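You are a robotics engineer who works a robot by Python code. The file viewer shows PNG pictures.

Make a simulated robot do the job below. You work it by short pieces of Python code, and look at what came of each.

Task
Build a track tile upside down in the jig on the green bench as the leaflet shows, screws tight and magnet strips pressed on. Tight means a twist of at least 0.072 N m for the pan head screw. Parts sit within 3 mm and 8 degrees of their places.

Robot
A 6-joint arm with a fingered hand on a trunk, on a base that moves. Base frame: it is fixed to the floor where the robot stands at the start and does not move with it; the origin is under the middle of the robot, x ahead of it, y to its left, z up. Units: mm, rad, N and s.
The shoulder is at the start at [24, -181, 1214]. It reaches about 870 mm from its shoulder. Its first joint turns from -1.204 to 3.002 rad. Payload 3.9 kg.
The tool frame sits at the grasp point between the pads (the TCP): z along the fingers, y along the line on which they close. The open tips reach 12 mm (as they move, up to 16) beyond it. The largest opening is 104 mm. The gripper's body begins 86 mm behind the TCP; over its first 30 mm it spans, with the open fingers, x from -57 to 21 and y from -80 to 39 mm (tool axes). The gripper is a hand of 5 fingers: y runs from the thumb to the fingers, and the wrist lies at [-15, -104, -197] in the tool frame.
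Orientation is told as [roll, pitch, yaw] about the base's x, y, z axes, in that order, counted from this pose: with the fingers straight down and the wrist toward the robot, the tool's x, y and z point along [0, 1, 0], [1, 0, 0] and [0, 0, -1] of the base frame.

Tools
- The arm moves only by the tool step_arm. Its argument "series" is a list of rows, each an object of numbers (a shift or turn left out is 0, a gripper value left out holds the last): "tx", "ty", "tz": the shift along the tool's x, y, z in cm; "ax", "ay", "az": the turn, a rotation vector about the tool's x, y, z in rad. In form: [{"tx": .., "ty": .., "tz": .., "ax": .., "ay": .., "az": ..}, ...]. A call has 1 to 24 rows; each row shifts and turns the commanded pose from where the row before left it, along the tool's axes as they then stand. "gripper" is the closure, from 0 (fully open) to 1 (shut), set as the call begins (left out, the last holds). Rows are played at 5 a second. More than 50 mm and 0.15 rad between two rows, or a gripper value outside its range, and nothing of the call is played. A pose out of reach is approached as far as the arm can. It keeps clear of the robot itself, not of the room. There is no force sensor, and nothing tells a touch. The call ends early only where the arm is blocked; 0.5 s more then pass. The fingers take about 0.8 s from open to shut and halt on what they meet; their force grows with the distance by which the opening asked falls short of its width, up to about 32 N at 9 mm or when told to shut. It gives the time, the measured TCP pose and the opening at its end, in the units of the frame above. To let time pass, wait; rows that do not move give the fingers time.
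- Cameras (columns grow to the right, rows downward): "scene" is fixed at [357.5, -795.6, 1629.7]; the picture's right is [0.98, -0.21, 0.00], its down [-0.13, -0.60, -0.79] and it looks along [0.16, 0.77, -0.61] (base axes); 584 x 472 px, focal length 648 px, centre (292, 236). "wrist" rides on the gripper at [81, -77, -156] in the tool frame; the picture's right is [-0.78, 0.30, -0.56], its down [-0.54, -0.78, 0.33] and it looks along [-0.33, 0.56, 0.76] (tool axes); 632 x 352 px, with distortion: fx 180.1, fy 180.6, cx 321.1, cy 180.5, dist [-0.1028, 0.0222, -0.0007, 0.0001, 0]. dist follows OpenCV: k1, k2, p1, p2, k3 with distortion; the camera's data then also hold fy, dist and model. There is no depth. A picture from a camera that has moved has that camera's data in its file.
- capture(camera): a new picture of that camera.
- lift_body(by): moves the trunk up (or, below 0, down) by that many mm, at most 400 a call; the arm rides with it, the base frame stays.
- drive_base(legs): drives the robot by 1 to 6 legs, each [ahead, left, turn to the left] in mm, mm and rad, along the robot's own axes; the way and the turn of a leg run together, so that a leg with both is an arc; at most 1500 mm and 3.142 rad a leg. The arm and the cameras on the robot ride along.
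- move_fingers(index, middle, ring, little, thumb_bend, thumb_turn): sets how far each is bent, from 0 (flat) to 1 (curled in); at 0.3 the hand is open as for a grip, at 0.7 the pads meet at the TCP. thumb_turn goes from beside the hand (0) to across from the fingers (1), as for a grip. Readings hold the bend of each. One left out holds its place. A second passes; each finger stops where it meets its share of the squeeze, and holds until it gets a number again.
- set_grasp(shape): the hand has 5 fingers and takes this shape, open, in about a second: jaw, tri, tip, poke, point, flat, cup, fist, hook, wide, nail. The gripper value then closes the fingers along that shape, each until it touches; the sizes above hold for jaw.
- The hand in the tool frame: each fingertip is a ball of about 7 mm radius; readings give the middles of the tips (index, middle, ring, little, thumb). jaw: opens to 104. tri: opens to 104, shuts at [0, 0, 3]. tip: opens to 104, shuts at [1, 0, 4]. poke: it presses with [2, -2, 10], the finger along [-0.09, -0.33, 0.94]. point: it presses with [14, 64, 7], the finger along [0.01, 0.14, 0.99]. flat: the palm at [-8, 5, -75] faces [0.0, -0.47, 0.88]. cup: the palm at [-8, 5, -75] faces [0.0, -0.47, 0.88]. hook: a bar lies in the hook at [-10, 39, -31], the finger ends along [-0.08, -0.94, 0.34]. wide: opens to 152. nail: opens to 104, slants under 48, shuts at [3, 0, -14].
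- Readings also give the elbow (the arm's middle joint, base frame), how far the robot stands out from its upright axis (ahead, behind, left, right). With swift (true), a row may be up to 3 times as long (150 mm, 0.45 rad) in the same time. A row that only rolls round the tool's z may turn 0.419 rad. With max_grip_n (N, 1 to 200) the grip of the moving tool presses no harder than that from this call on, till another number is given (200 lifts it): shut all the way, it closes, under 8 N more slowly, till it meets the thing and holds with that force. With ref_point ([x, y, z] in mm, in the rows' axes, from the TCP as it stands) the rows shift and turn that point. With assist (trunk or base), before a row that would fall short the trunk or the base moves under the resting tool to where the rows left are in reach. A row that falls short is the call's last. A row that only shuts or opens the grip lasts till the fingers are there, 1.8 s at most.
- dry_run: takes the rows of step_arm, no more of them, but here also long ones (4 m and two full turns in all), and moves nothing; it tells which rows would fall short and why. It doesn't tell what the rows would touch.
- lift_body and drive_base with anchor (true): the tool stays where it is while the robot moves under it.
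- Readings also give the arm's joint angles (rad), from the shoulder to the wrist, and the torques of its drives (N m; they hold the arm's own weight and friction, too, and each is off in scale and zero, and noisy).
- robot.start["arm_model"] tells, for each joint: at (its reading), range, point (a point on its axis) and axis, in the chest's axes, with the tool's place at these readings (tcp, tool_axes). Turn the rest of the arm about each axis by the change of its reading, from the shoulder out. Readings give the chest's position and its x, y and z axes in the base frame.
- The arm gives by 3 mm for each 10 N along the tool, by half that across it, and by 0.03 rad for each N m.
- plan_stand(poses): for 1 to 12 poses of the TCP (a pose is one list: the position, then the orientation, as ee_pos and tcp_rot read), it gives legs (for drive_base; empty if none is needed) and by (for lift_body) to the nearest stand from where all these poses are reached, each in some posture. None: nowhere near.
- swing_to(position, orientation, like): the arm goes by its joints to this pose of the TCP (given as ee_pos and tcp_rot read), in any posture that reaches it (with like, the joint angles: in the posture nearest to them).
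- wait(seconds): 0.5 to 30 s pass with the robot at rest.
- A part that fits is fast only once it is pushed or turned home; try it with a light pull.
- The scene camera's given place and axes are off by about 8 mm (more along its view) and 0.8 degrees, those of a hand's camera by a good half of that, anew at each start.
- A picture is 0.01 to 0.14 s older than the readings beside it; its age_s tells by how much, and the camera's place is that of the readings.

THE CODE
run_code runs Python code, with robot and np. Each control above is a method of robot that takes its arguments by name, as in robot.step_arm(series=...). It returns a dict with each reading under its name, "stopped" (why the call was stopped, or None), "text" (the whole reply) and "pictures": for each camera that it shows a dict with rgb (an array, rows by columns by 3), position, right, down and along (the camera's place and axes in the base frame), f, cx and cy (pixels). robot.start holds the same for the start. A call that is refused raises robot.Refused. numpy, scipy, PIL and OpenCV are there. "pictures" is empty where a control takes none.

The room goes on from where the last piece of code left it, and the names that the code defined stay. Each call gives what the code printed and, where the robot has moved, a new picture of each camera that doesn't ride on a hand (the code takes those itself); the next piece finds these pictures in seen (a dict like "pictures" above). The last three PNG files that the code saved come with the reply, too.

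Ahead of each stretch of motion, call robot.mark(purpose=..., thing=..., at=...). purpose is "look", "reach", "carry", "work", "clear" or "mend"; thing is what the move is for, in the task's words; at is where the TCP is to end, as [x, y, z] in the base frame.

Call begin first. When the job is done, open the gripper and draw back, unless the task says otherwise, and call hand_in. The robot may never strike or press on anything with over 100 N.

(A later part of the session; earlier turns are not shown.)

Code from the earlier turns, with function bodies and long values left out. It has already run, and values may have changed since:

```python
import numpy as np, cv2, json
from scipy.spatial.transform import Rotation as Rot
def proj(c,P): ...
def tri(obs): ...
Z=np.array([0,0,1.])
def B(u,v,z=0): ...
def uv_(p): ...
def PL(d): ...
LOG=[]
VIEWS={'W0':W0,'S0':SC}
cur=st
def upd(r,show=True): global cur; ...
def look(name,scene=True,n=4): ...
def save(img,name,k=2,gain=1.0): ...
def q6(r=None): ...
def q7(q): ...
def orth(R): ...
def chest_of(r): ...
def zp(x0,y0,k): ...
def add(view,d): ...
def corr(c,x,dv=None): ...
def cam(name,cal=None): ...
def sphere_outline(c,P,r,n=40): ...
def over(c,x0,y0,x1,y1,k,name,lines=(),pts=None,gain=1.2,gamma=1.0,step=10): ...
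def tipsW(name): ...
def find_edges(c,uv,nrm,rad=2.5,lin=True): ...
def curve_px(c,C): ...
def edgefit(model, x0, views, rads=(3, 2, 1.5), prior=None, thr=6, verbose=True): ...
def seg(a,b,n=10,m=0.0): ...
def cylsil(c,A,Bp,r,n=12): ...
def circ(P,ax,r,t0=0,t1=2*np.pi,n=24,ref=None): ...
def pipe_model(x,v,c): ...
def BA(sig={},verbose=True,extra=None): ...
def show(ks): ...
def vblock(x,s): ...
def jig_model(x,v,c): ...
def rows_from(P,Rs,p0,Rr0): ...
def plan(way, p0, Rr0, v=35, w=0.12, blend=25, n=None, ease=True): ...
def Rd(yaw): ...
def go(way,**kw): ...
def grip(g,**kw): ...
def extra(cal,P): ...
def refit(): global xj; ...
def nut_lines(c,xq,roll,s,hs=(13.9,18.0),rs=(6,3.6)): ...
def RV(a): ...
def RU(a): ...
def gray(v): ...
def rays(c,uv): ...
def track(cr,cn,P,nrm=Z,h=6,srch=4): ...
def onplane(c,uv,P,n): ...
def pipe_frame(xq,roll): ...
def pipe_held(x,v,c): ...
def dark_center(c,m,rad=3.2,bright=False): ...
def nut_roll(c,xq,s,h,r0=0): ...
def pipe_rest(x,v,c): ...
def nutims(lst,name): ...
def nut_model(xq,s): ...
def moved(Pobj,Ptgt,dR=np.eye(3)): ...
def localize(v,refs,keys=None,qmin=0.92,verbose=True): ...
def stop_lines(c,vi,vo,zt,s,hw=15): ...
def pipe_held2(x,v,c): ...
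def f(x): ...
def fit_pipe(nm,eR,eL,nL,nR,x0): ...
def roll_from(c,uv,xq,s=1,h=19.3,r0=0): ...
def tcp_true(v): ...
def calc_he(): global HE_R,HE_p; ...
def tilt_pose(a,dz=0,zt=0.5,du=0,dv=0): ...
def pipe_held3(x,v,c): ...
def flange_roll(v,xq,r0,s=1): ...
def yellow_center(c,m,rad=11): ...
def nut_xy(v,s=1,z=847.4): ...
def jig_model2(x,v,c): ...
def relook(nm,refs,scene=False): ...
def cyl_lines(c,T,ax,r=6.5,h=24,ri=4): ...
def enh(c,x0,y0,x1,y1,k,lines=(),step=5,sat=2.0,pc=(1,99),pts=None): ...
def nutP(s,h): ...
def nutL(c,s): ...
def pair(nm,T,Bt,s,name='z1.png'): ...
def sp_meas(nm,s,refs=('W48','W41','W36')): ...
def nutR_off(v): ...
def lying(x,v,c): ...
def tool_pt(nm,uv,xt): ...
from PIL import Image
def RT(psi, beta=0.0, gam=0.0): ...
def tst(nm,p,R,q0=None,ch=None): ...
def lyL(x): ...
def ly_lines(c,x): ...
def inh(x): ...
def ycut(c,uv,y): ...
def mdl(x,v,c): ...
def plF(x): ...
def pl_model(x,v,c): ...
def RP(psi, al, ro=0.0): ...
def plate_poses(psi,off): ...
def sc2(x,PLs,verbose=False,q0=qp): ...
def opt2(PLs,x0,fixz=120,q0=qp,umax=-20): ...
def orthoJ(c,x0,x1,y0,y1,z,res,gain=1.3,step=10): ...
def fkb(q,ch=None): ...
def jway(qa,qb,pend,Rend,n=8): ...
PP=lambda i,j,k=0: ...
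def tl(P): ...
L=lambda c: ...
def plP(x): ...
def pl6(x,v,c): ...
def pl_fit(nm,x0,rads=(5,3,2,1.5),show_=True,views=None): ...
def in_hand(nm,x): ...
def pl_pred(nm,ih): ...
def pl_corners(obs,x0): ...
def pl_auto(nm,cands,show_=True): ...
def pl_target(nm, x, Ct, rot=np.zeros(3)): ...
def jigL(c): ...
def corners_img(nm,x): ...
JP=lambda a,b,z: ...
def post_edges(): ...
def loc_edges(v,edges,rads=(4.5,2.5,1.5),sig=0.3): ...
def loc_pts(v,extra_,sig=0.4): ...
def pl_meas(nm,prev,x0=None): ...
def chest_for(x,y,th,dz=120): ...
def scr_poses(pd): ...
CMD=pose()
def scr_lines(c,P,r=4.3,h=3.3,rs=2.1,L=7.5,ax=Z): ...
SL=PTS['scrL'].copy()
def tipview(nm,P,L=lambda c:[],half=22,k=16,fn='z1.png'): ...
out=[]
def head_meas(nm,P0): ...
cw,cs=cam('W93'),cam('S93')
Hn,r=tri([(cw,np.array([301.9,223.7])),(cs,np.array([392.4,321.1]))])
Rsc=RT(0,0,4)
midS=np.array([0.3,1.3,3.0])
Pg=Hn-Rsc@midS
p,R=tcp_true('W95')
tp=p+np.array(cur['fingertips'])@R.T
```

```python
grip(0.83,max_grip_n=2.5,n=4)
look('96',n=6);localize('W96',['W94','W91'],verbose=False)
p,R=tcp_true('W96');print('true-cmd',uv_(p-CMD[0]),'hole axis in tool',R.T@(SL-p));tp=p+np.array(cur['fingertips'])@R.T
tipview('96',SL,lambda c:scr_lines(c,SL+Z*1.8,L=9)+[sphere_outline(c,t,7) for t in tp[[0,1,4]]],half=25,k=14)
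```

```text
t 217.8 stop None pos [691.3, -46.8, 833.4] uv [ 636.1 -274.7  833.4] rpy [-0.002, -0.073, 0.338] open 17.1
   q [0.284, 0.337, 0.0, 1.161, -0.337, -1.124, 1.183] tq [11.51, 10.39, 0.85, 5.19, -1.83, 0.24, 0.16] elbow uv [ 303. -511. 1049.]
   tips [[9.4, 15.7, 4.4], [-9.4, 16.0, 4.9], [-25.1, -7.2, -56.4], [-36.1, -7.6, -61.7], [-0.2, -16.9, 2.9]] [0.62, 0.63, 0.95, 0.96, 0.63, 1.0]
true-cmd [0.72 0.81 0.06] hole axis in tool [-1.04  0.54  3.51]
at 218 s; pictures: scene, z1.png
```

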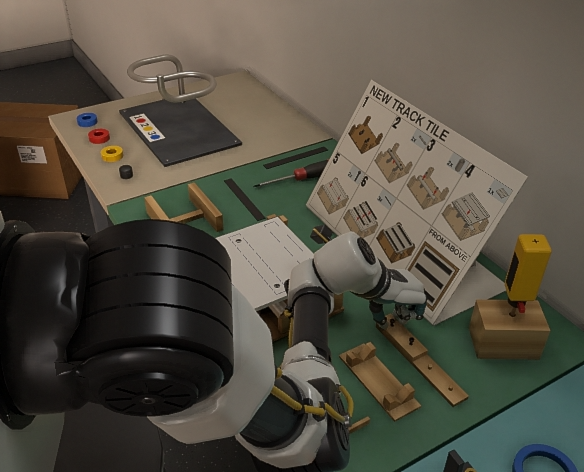

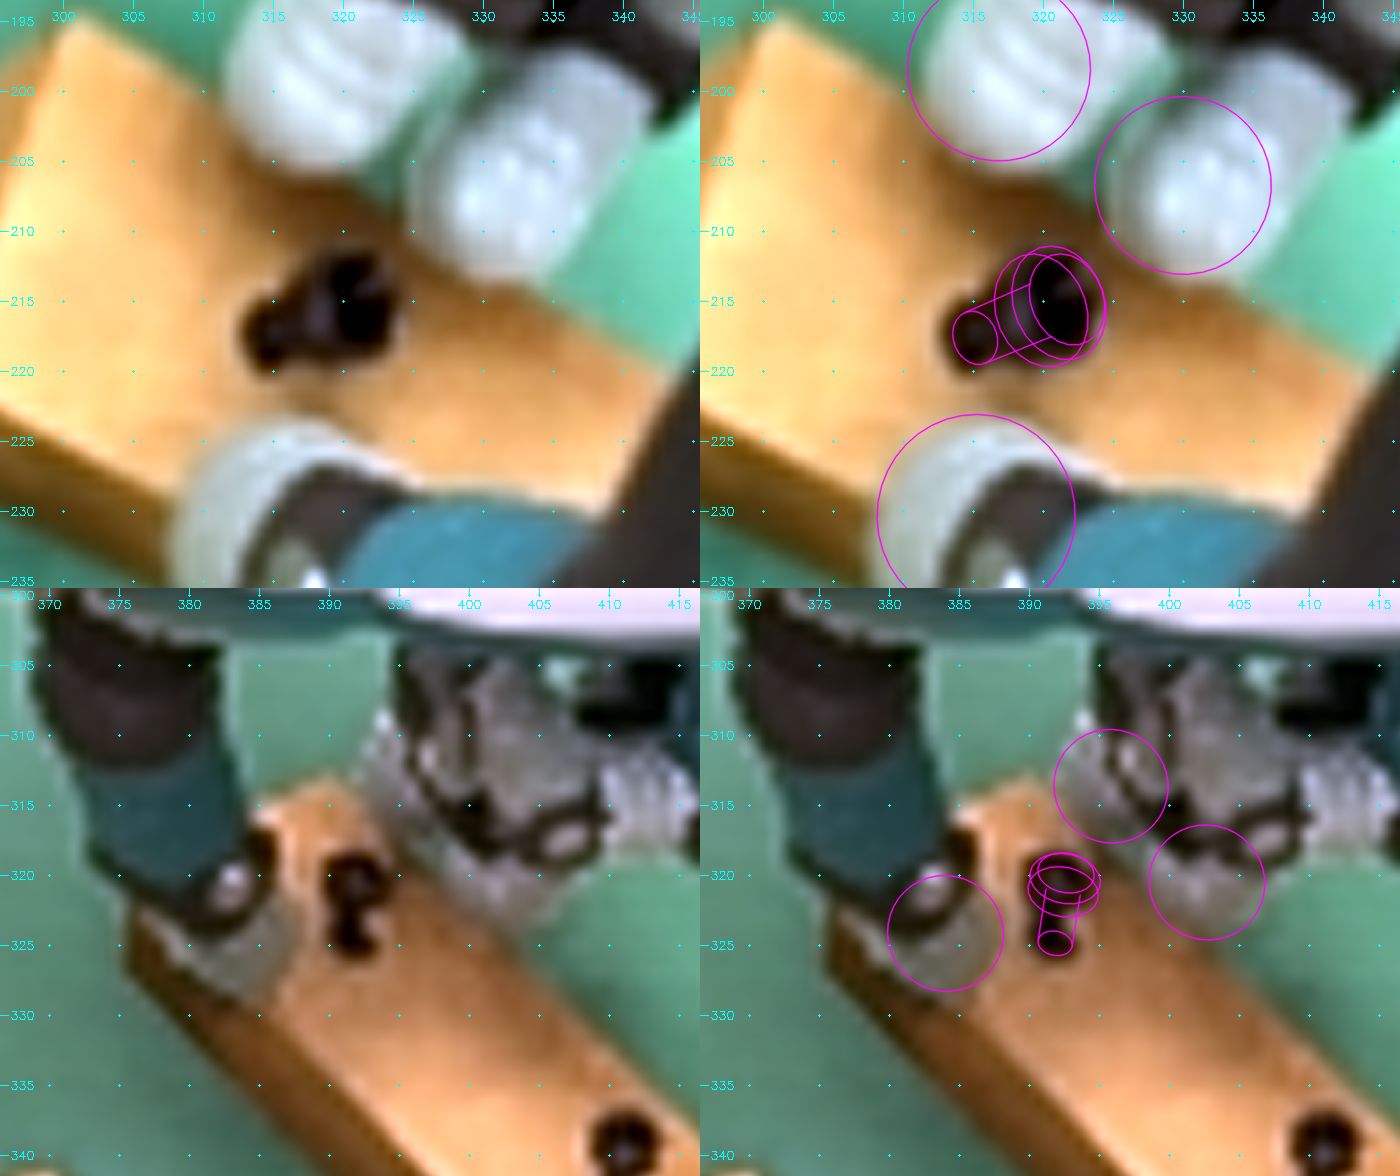

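```python
grip(0.96,max_grip_n=2,n=4)
look('97',n=6);localize('W97',['W96','W94'],verbose=False)
p,R=tcp_true('W97');print('true-cmd',uv_(p-CMD[0]),'hole axis in tool',R.T@(SL-p),cur['bend'])
tipview('97',SL,lambda c:scr_lines(c,SL+Z*1.8,L=9),half=18,k=20)
```

```text
t 219.3 stop None pos [691.3, -46.8, 833.5] uv [ 636.1 -274.7  833.5] rpy [-0.002, -0.073, 0.338] open 5.4
   q [0.286, 0.337, 0.0, 1.161, -0.337, -1.124, 1.183] tq [11.48, 11.09, 1.03, 5.14, -1.78, 0.22, 0.13] elbow uv [ 303. -511. 1049.]
   tips [[7.4, 7.3, 4.6], [-9.2, 9.0, 3.2], [-25.2, -7.7, -58.2], [-35.8, -7.6, -63.9], [-0.3, -10.2, 3.1]] [0.7, 0.69, 0.97, 0.98, 0.68, 1.0]
true-cmd [0.71 0.88 0.1 ] hole axis in tool [-1.11  0.54  3.54] [0.7, 0.69, 0.97, 0.98, 0.68, 1.0]
at 219 s; pictures: scene, z1.png
```

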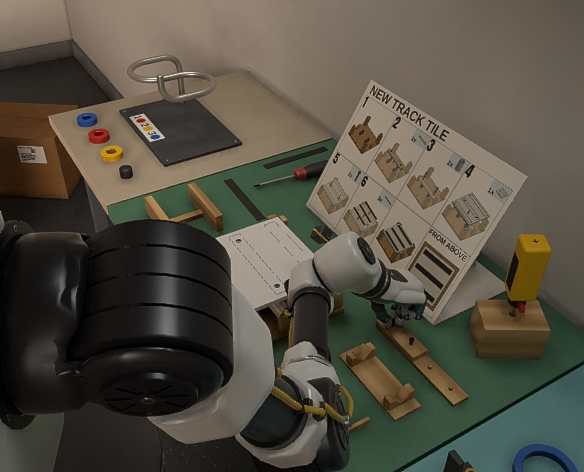

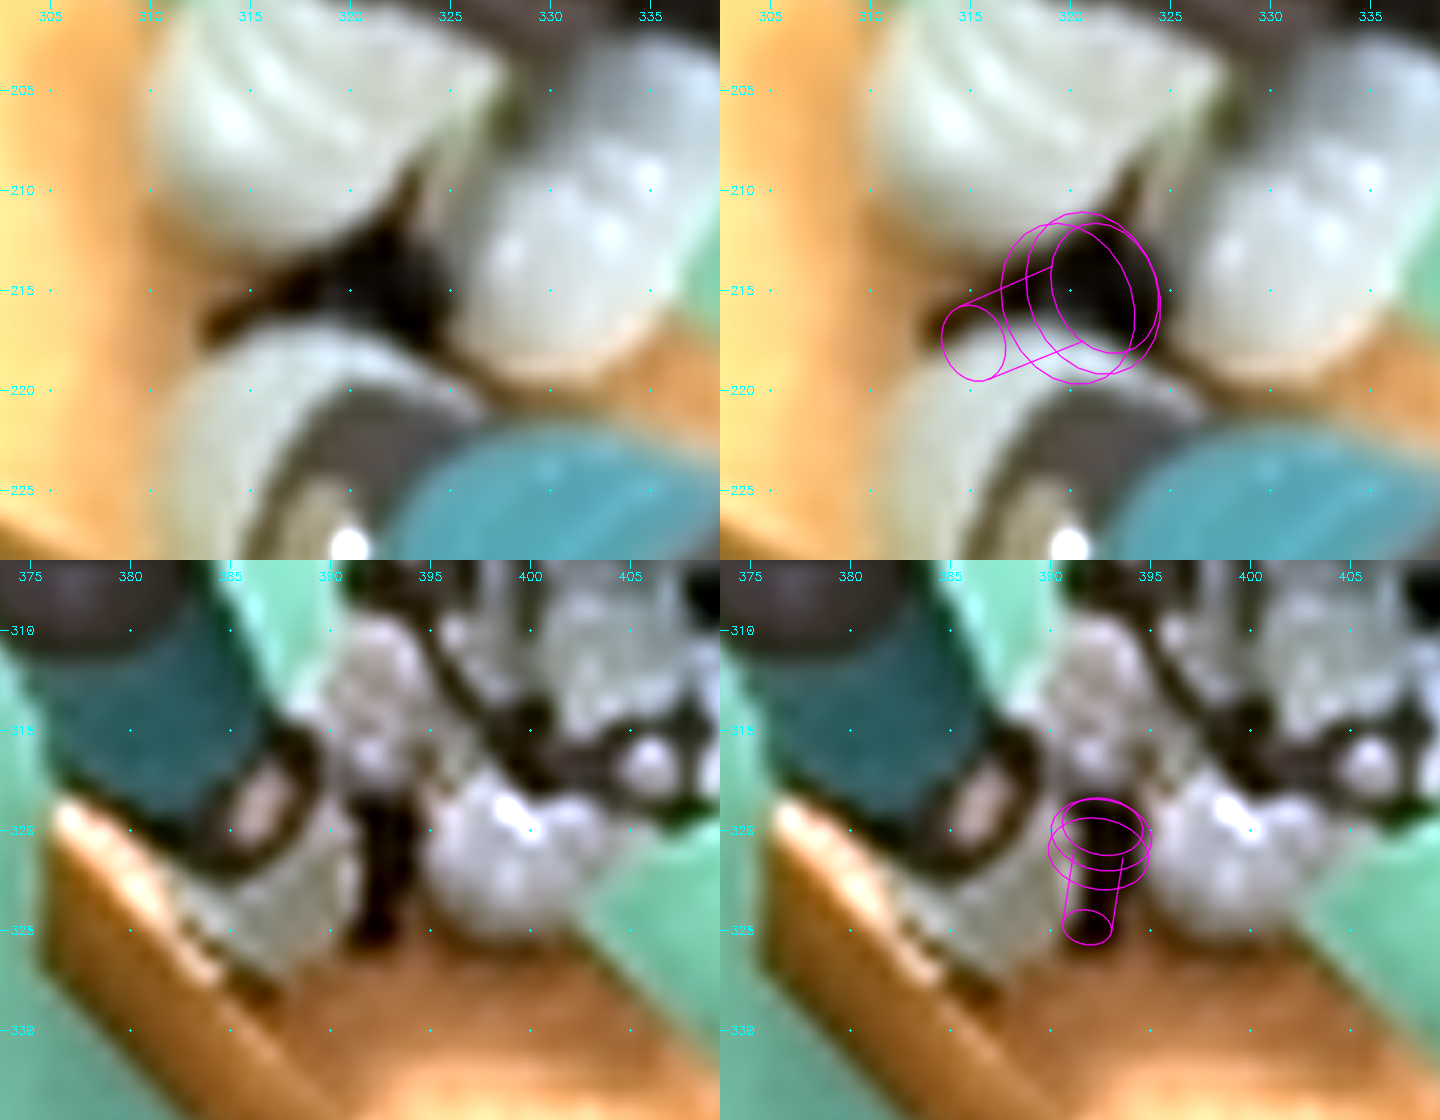

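```python
robot.mark(purpose='carry',thing='first screw',at=[float(x) for x in JP(0,71,892)])
go([(CMD[0]+Z*10,CMD[1])],v=4)
print(cur['fingertips'],cur['bend'])
look('98',n=6);localize('W98',['W96','W94'],verbose=False)
p,R=tcp_true('W98');print('true-cmd',uv_(p-CMD[0]))
tipview('98',SL+Z*5,lambda c:scr_lines(c,SL+Z*11.8,L=19),half=18,k=20)
```

```text
t 220.7 stop None pos [692.9, -47.4, 842.4] uv [ 637.4 -275.8  842.4] rpy [-0.002, -0.073, 0.338] open 0.7
   q [0.283, 0.346, 0.0, 1.194, -0.325, -1.152, 1.171] tq [11.9, 10.89, 1.07, 5.1, -1.87, 0.25, 0.15] elbow uv [ 303. -513. 1050.]
   err uvz [ 1.  -0.5 -0.5] rot mrad [-2.  -3.2 -2.1]
[[9.2, 7.3, 3.9], [-9.3, 8.5, 3.5], [-25.0, -7.0, -56.9], [-37.3, -8.2, -64.0], [-0.3, -10.2, 3.1]] [0.69, 0.69, 0.96, 0.97, 0.69, 1.0]
true-cmd [ 1.53  0.39 -0.98]
at 221 s; pictures: scene, z1.png
```

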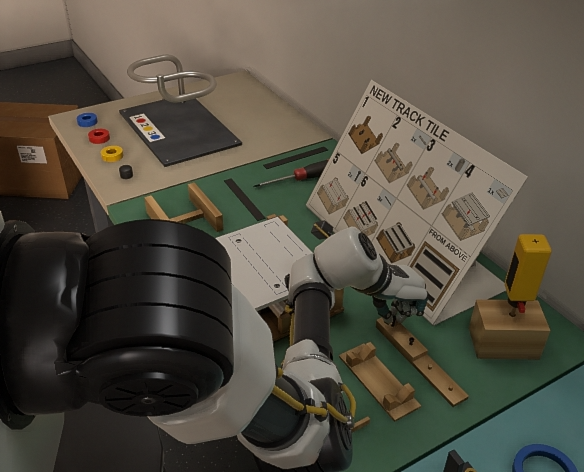

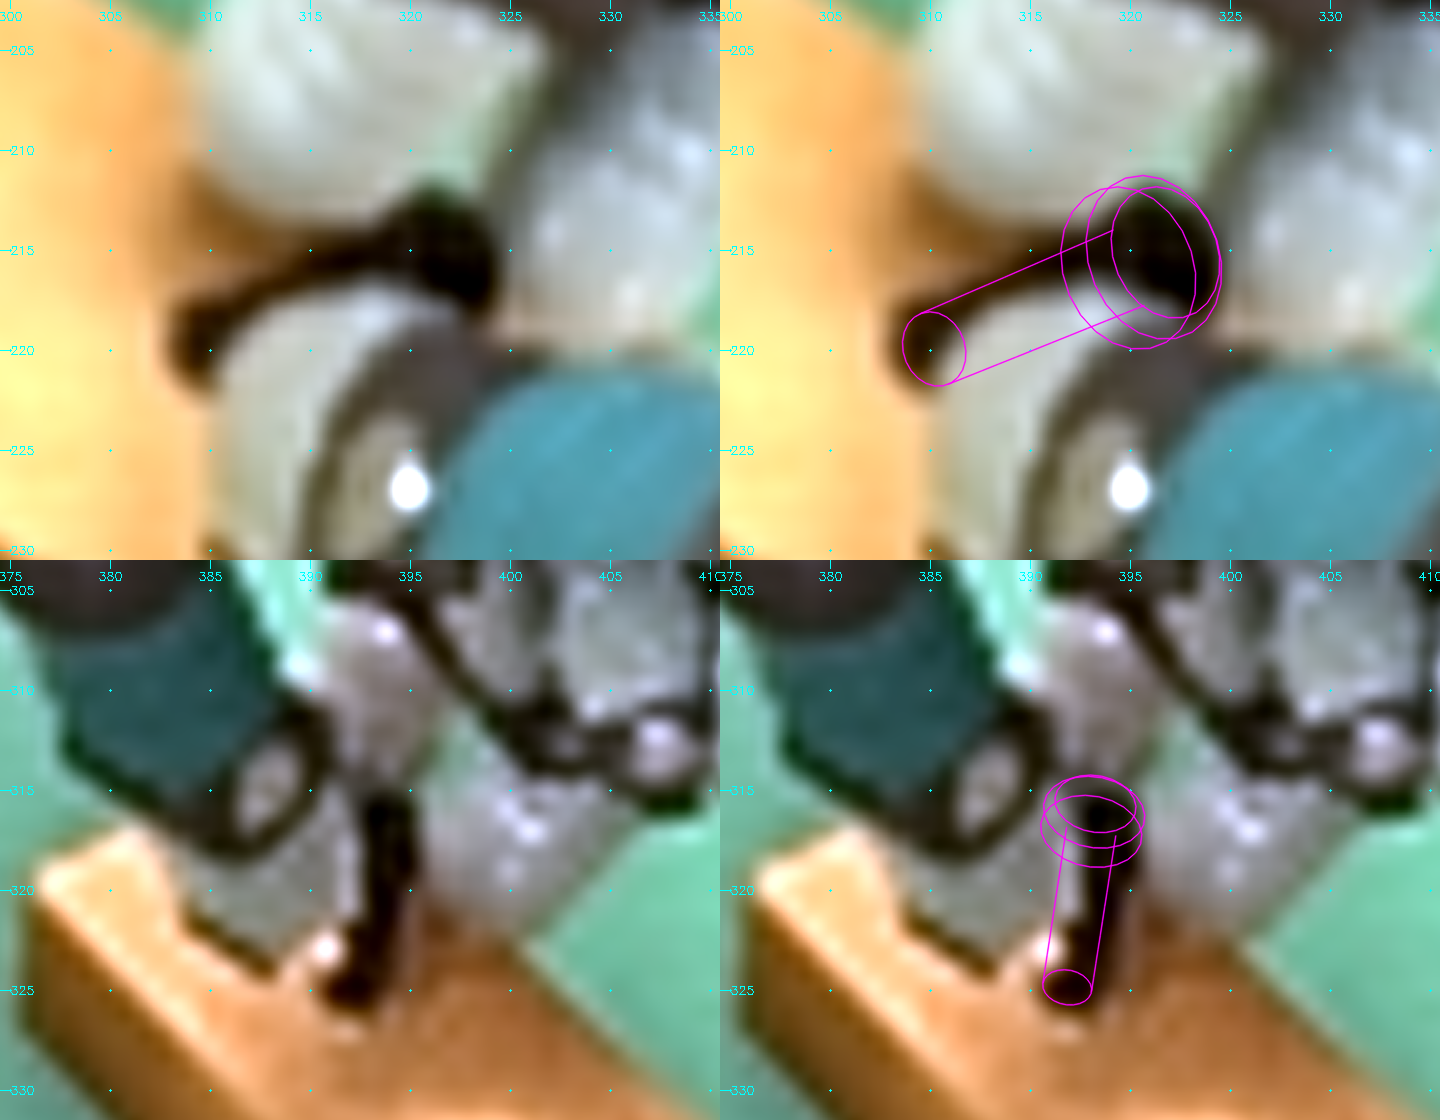

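```python
go([(CMD[0]+B(-0.4,0.3,22),CMD[1])],v=6)
print(cur['fingertips'],cur['bend'])
look('99',n=8);localize('W99',['W96','W93','W89'],verbose=False)
p,R=tcp_true('W99');print('true-cmd',uv_(p-CMD[0]));Hd=p+R@np.array([-1.1,0.5,4.0])
tipview('99',Hd-Z*14,lambda c:scr_lines(c,Hd+Z*1.8,L=25),half=18,k=20)
```

```text
t 222.4 stop None pos [691.7, -45.2, 865.4] uv [ 637.  -273.3  865.4] rpy [-0.002, -0.071, 0.338] open 0.2
   q [0.279, 0.36, 0.0, 1.272, -0.3, -1.223, 1.141] tq [11.28, 11.17, 0.91, 5.33, -1.9, 0.2, 0.15] elbow uv [ 308. -516. 1050.]
   err uvz [1.  1.6 0.5] rot mrad [-2.  -1.2 -2.1]
[[9.2, 7.3, 3.9], [-9.6, 8.2, 3.8], [-23.5, -6.6, -57.2], [-36.8, -8.3, -63.5], [0.0, -10.3, 3.9]] [0.7, 0.69, 0.96, 0.97, 0.7, 1.0]
true-cmd [ 0.85  1.69 -0.14]
at 222 s; pictures: scene, z1.png
```

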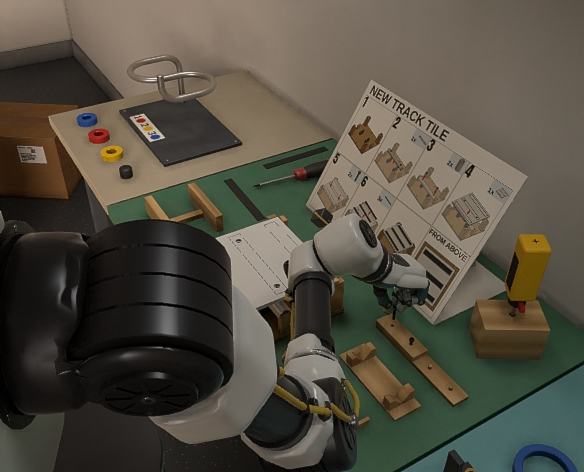

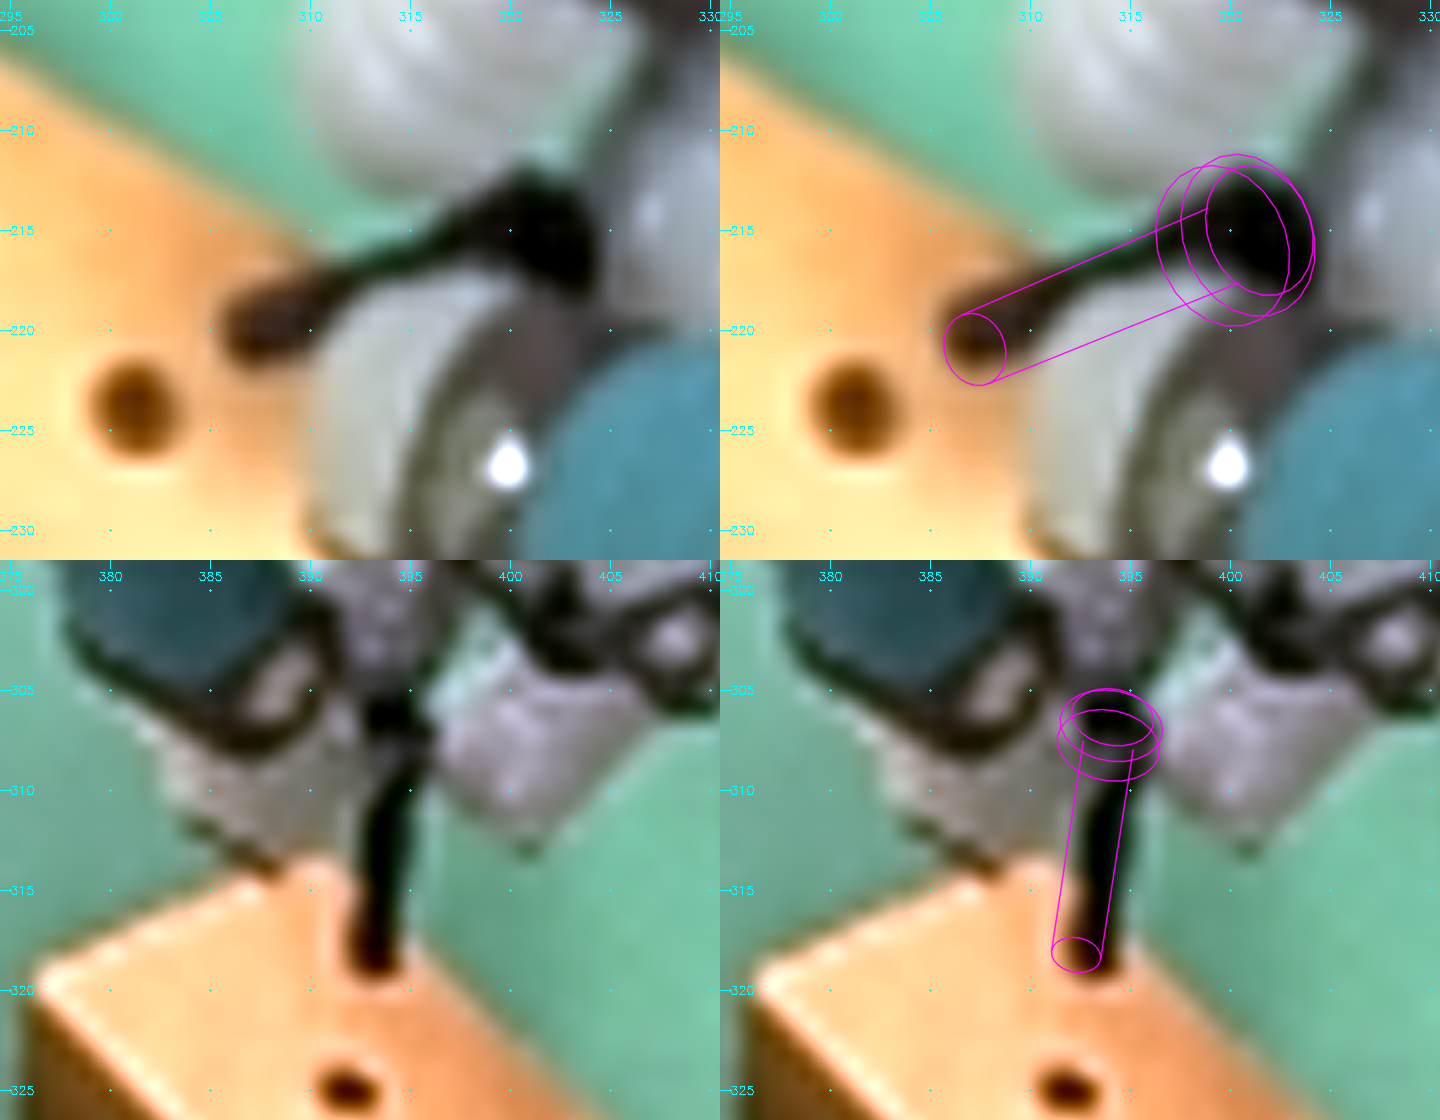

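```python
cw,cs=cam('W99'),cam('S99')
Tp,r1=tri([(cw,np.array([307.2,220.2])),(cs,np.array([393.2,318.5]))]);Hh,r2=tri([(cw,np.array([321.0,215.3])),(cs,np.array([394.4,307.0]))])
Ho,r3=tri([(cw,dark_center(cw,(301.3,224),3.5)),(cs,dark_center(cs,(392,325),2.5))])
print(uv_(Hh-Tp),r1,r2,'rack hole',uv_(Ho),r3)
tipT=R.T@(Tp-p);headT=R.T@(Hh-p);print(tipT,headT)
axT=(headT-tipT)/np.linalg.norm(headT-tipT)
def upright(R,axT):
    a=R@axT;w=np.cross(a,Z);return Rot.from_rotvec(w/np.linalg.norm(w)*np.arcsin(np.linalg.norm(w))).as_matrix()@R
RhL=upright(RT(15,0,4),axT)
HL=JP(-0.4,71.1,881.2);HR=JP(-0.4,-70.9,881.2)
Ph=HL+Z*6-RhL@tipT
tst('holeL',Ph,RhL);tst('holeL',Ph-Z*26,RhL)
go([(B(630,-268,925),CMD[1]),(B(560,-150,932),RT(6,0,4)),(Ph+B(4,-8,12),RhL),(Ph,RhL)],v=32,blend=20)
look('100',n=8);localize('W100',['W89','W75','W74','W48'])
save(VIEWS['W100'],'w.png',2,1.0)
p,R=tcp_true('W100');print('true-cmd',uv_(p-CMD[0]),'tip-hole',uv_(p+R@tipT-HL))
def holeL_(c,H): return [proj(c,circ(H,Z,5.5)),proj(c,circ(H-Z*4,Z,2.9))]
tipview('100',HL+Z*8,lambda c:scr_lines(c,p+R@(headT+axT*1.8),L=25.5,ax=R@axT)+holeL_(c,HL),half=18,k=20)
```

```text
[-1.3  -0.07 28.17] [array([ 0.1 , -0.13]), array([-0.09,  0.06])] [array([ 0.07, -0.09]), array([-0.06,  0.04])] rack hole [ 638.05 -275.65  818.51] [array([ 0., -0.]), array([-0.,  0.])]
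[-1.34  0.2  31.9 ] [-1.54  0.9   3.71]
holeL [478.  -5. 919.] q [ 0.82 -0.12  0.65 -0.68 -1.13  1.12] e0.0 sv56 elbow [ 228. -314. 1137.] wrist [ 377.  -47. 1114.] cam [ 379.   53. 1073.]
holeL [478.  -5. 893.] q [ 0.84 -0.11  0.52 -0.71 -1.05  1.2 ] e0.0 sv45 elbow [ 231. -312. 1142.] wrist [ 377.  -47. 1088.] cam [ 379.   53. 1047.]
t 225.8 stop None pos [451.9, 156.4, 917.8] uv [478.2  -3.3 917.8] rpy [-0.01, -0.026, 0.603] open 2.9
   q [0.824, -0.131, 0.0, 0.653, -0.696, -1.141, 1.129] tq [18.22, -0.09, 1.05, 5.9, -1.78, 0.28, 0.15] elbow uv [ 225. -314. 1137.]
   err uvz [-0.   1.9 -1.3] rot mrad [-2.6 -1.8  0.8]
loc W100 21 ['sAfl', 'sAfr'] rms 0.04 dv [-0.22 -0.4   0.47] [ 0.82 -0.76 -1.07]
true-cmd [-1.38  2.14 -1.14] tip-hole [-1.31  2.05  4.87]
at 226 s; pictures: scene, w.png, z1.png
```

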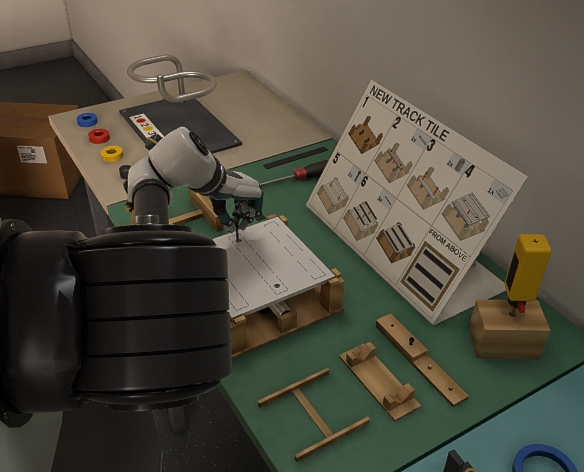

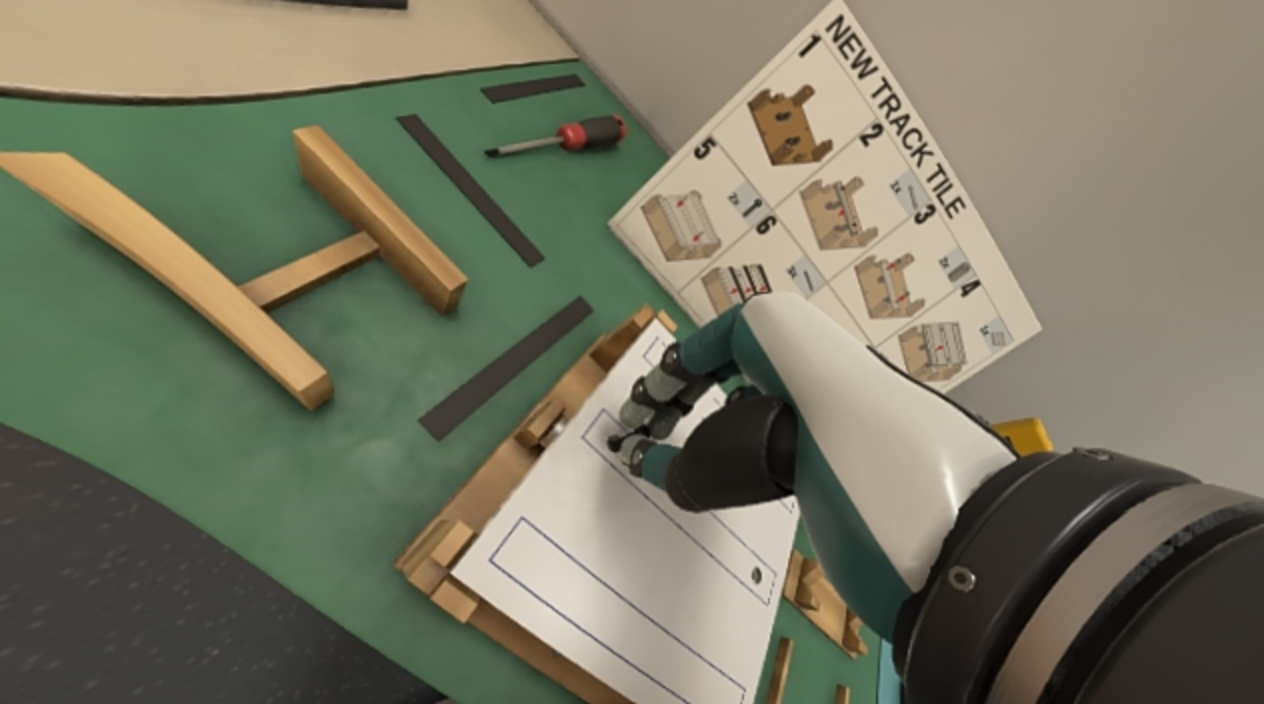

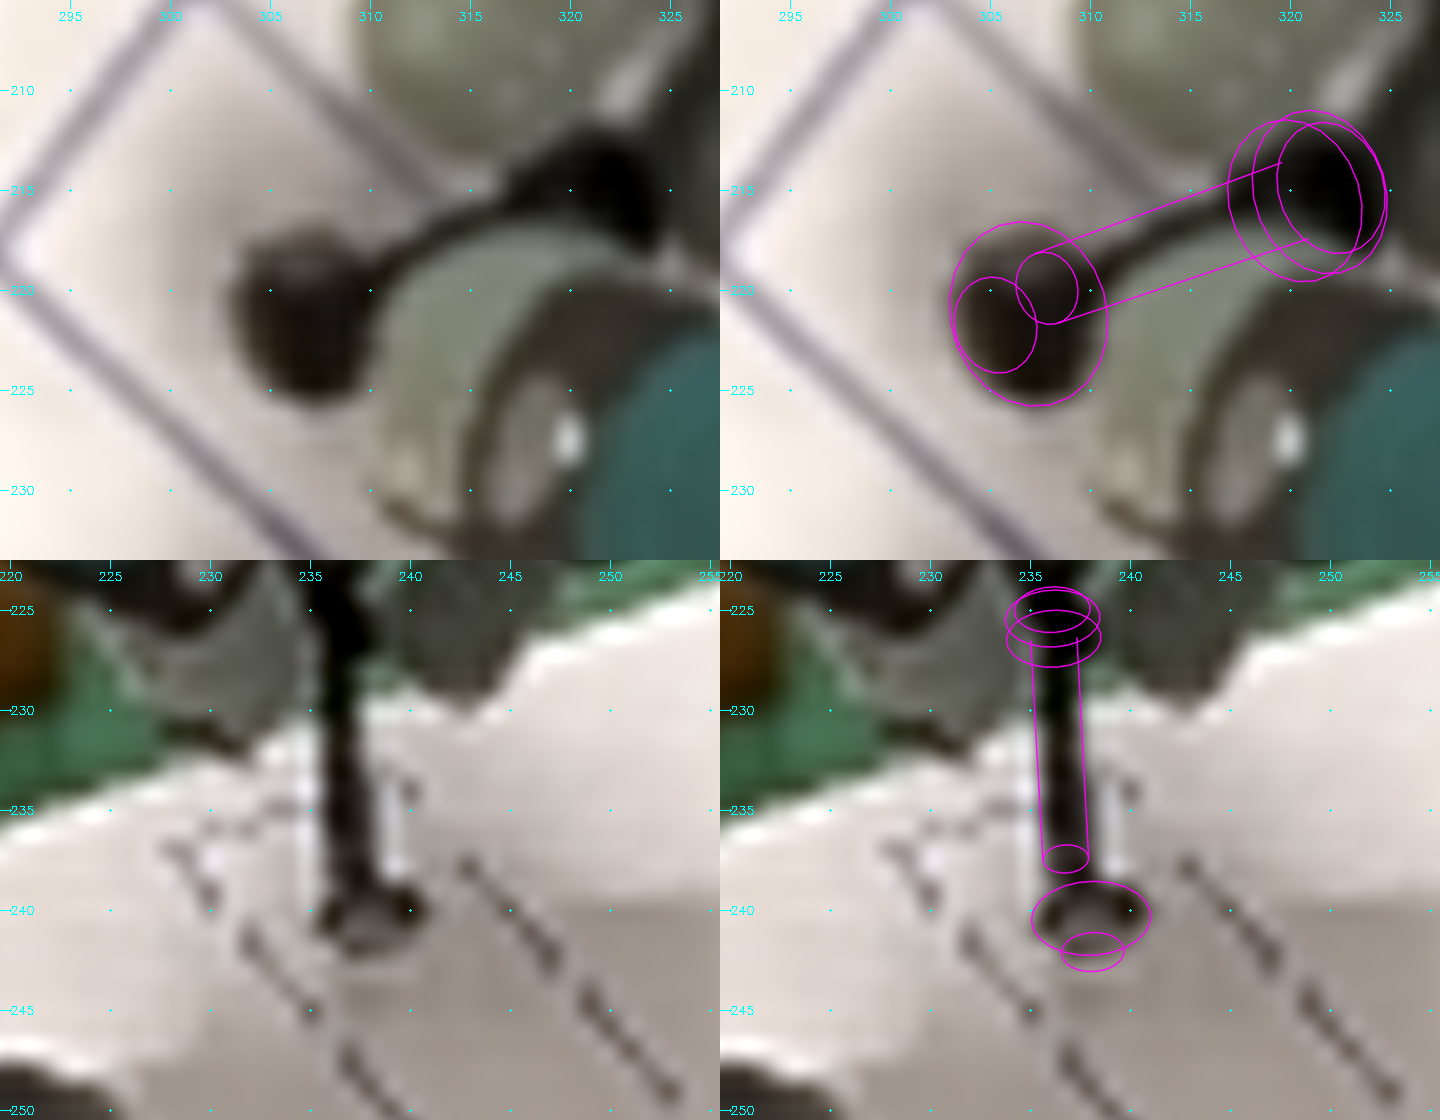

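```python
def hole_fit(H0,views):
    def mdl(x,v,c):
        H=H0+np.array([x[0],x[1],0]);w=c['position']-H
        return [circ(H,Z,x[2],-1.9,1.9,20,ref=w)] if v[0]=='S' else [circ(H,Z,x[2],-1.2,1.9,20,ref=w)]
    x=edgefit(mdl,[0,0,5.3],views,rads=(1.5,1.2),thr=6,prior=[1,1,.5],verbose=False);return H0+np.array([x[0],x[1],0]),x[2]
def shank_fit(nm,t0=0.35,t1=0.85):
    p,R=tcp_true('W'+nm);H0=p+R@headT;T0=p+R@tipT
    def mdl(x,v,c):
        Hh=H0+np.array([x[0],x[1],0]);T=T0+np.array([x[2],x[3],0])
        if v[0]=='S': return cylsil(c,Hh+(T-Hh)*0.2,Hh+(T-Hh)*t1,x[4],10)
        s=cylsil(c,Hh+(T-Hh)*t0,Hh+(T-Hh)*t1,x[4],10);return [min(s,key=lambda k:proj(c,k)[:,1].mean())]
    x=edgefit(mdl,[0,0,0,0,2.0],['S'+nm,'W'+nm],rads=(1.5,1.2),thr=6,prior=[.5,.5,2,2,.15],verbose=True)
    return H0+np.array([x[0],x[1],0]),T0+np.array([x[2],x[3],0]),x
Hf,rr=hole_fit(HL,['S88','S89','S99','W100']);print(uv_(Hf-HL),rr);Hf2,rr=hole_fit(HR,['S88','S89','S100','W100']);print(uv_(Hf2-HR),rr)
Hh,Tp,x=shank_fit('100');print(x,'tip-hole',uv_(Tp-Hf),'head-hole',uv_(Hh-Hf))
ax=(Hh-Tp)/np.linalg.norm(Hh-Tp)
tipview('100',HL+Z*8,lambda c:scr_lines(c,Hh+ax*1.8,L=26.5,ax=ax)+holeL_(c,Hf),half=18,k=20)
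```

```text
[-0.12 -0.27  0.  ] 5.281221143192608
[-0.09 -0.24  0.  ] 5.206807431612933
S100 ['0.01(10)', '-0.10(10)']
W100 ['0.01(10)']
[ 0.06  0.17  0.36 -1.37  2.01] tip-hole [-1.31  0.92  4.87] head-hole [-1.14  2.54 33.07]
at 226 s; pictures: z1.png
```

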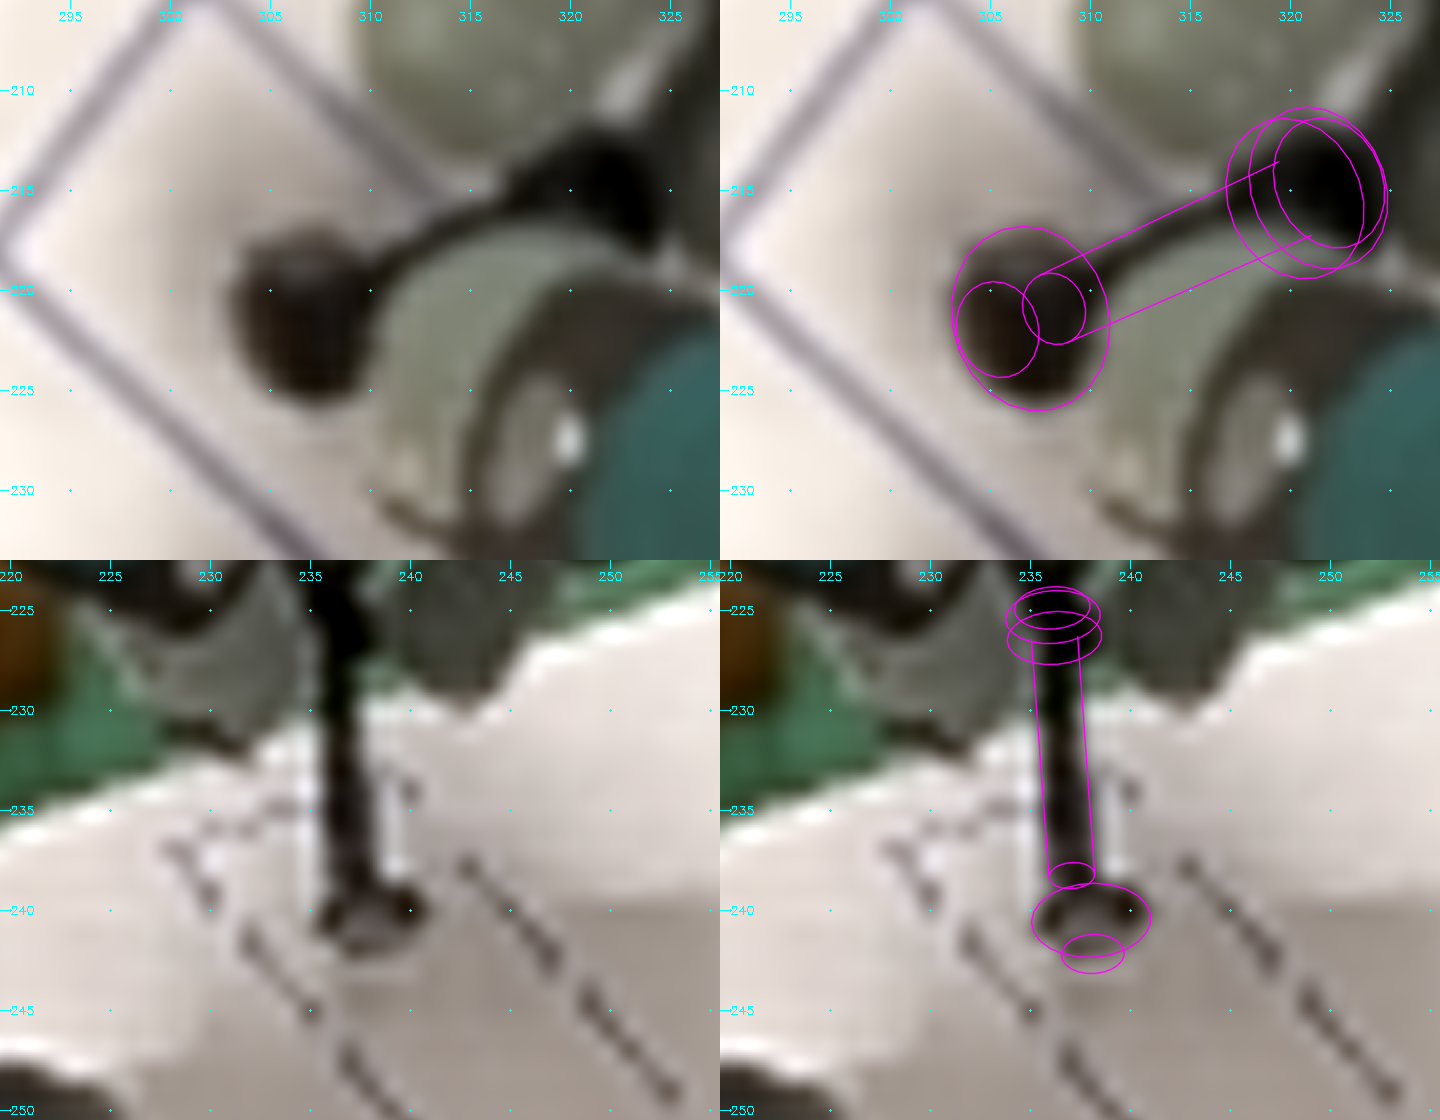

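```python
HL=Hf;HR=Hf2
p,R=tcp_true('W100');tipT=R.T@(Tp-p);headT=R.T@(Hh-p);axT=(headT-tipT)/np.linalg.norm(headT-tipT)
Tc=CMD[0]+CMD[1]@tipT
go([moved(Tc,Tc+B(1.0,-0.5,-6.3),RU(0.045))],n=2)
def scr_check(nm,prev,H,t1=0.75):
    look(nm,n=8);localize('W'+nm,prev,verbose=False);p,R=tcp_true('W'+nm)
    Hh,Tp,x=shank_fit(nm,0.3,t1);print('true-cmd',uv_(p-CMD[0]),'fit',x,'\n tip-hole',uv_(Tp-H),'head-hole',uv_(Hh-H),'rigid tip',uv_(p+R@tipT-H))
    ax=(Hh-Tp)/np.linalg.norm(Hh-Tp)
    tipview(nm,H+Z*8,lambda c:scr_lines(c,Hh+ax*1.8,L=26.5,ax=ax)+holeL_(c,H),half=18,k=20);return Hh,Tp
Hh,Tp=scr_check('101',['W100'],HL,0.72)
```

```text
t 226.7 stop None pos [453.1, 156.9, 910.6] uv [479.5  -3.2 910.6] rpy [0.035, -0.033, 0.606] open 2.9
   q [0.78, -0.12, 0.0, 0.714, -0.674, -1.112, 1.127] tq [18.38, -1.23, 0.88, 5.25, -1.86, 0.32, 0.19] elbow uv [ 226. -322. 1123.]
   err uvz [ 0.2  3.9 -2.3] rot mrad [-2.4  2.6  5.1]
S101 ['0.06(10)', '-0.05(10)']
W101 ['-0.03(7)']
true-cmd [ 0.19  1.82 -0.89] fit [ 0.37  0.03 -0.03  0.28  1.92] 
 tip-hole [ 1.16  0.35 -1.19] head-hole [ 1.79  0.35 27.05] rigid tip [ 1.1   0.08 -1.19]
at 227 s; pictures: scene, z1.png
```

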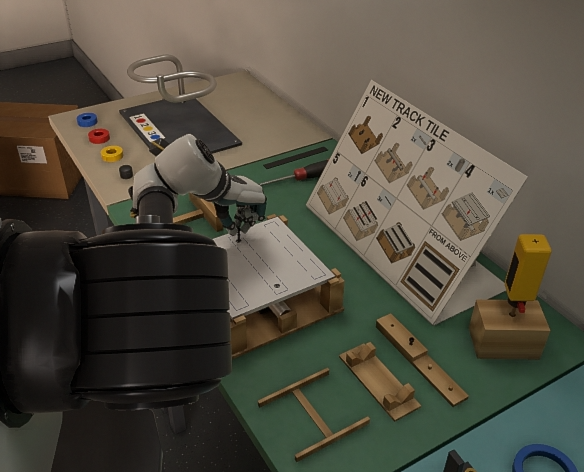

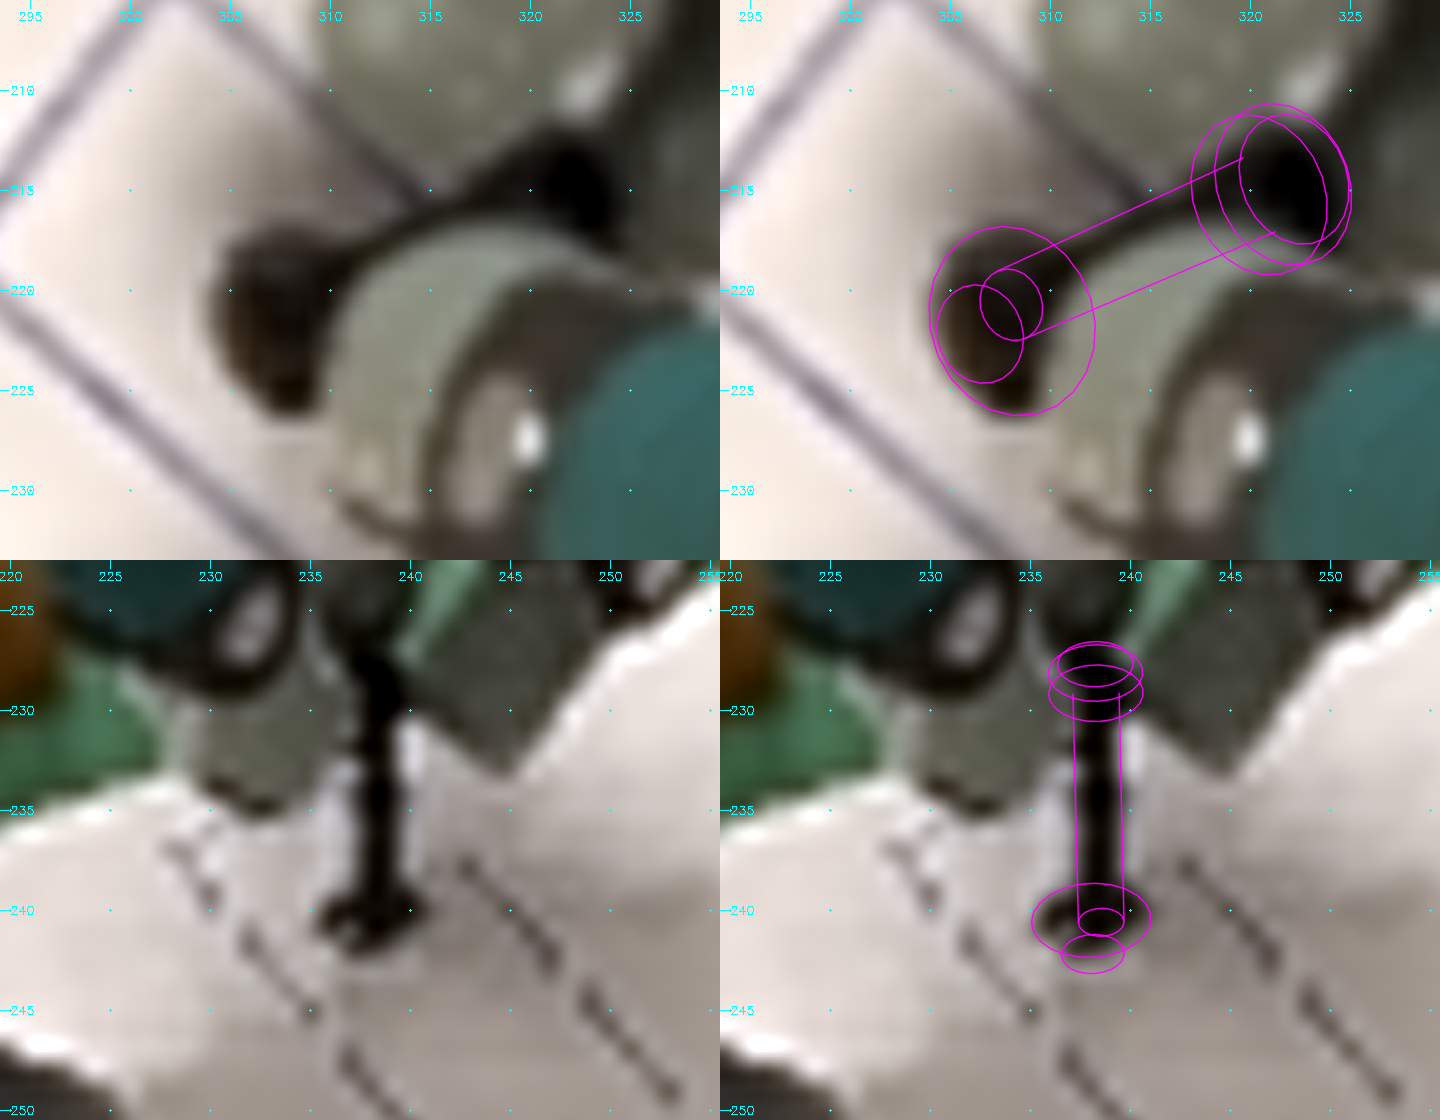

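```python
go([(CMD[0]+B(-1.1,-0.3,-1.0),CMD[1]),(CMD[0]+B(-1.1,-0.3,-5.0),CMD[1])],n=3,blend=0.3)
Hh,Tp=scr_check('102',['W101','W100'],HL,0.58)
```

```text
t 227.7 stop None pos [454.0, 154.6, 903.8] uv [479.6  -5.7 903.8] rpy [0.033, -0.032, 0.605] open 2.9
   q [0.778, -0.12, 0.0, 0.695, -0.681, -1.096, 1.141] tq [18.84, -1.03, 0.91, 5.62, -1.92, 0.42, 0.17] elbow uv [ 226. -322. 1123.]
   err uvz [ 1.4  1.7 -4.1] rot mrad [-4.6  3.1  4.1]
S102 ['-0.08(10)', '0.06(10)']
W102 ['0.04(10)']
true-cmd [ 0.28  2.   -1.95] fit [-0.17 -1.74  0.07 -1.75  2.21] 
 tip-hole [-0.43 -1.73 -7.25] head-hole [-0.32 -1.25 20.99] rigid tip [ 0.09 -0.06 -7.25]
at 228 s; pictures: scene, z1.png
```

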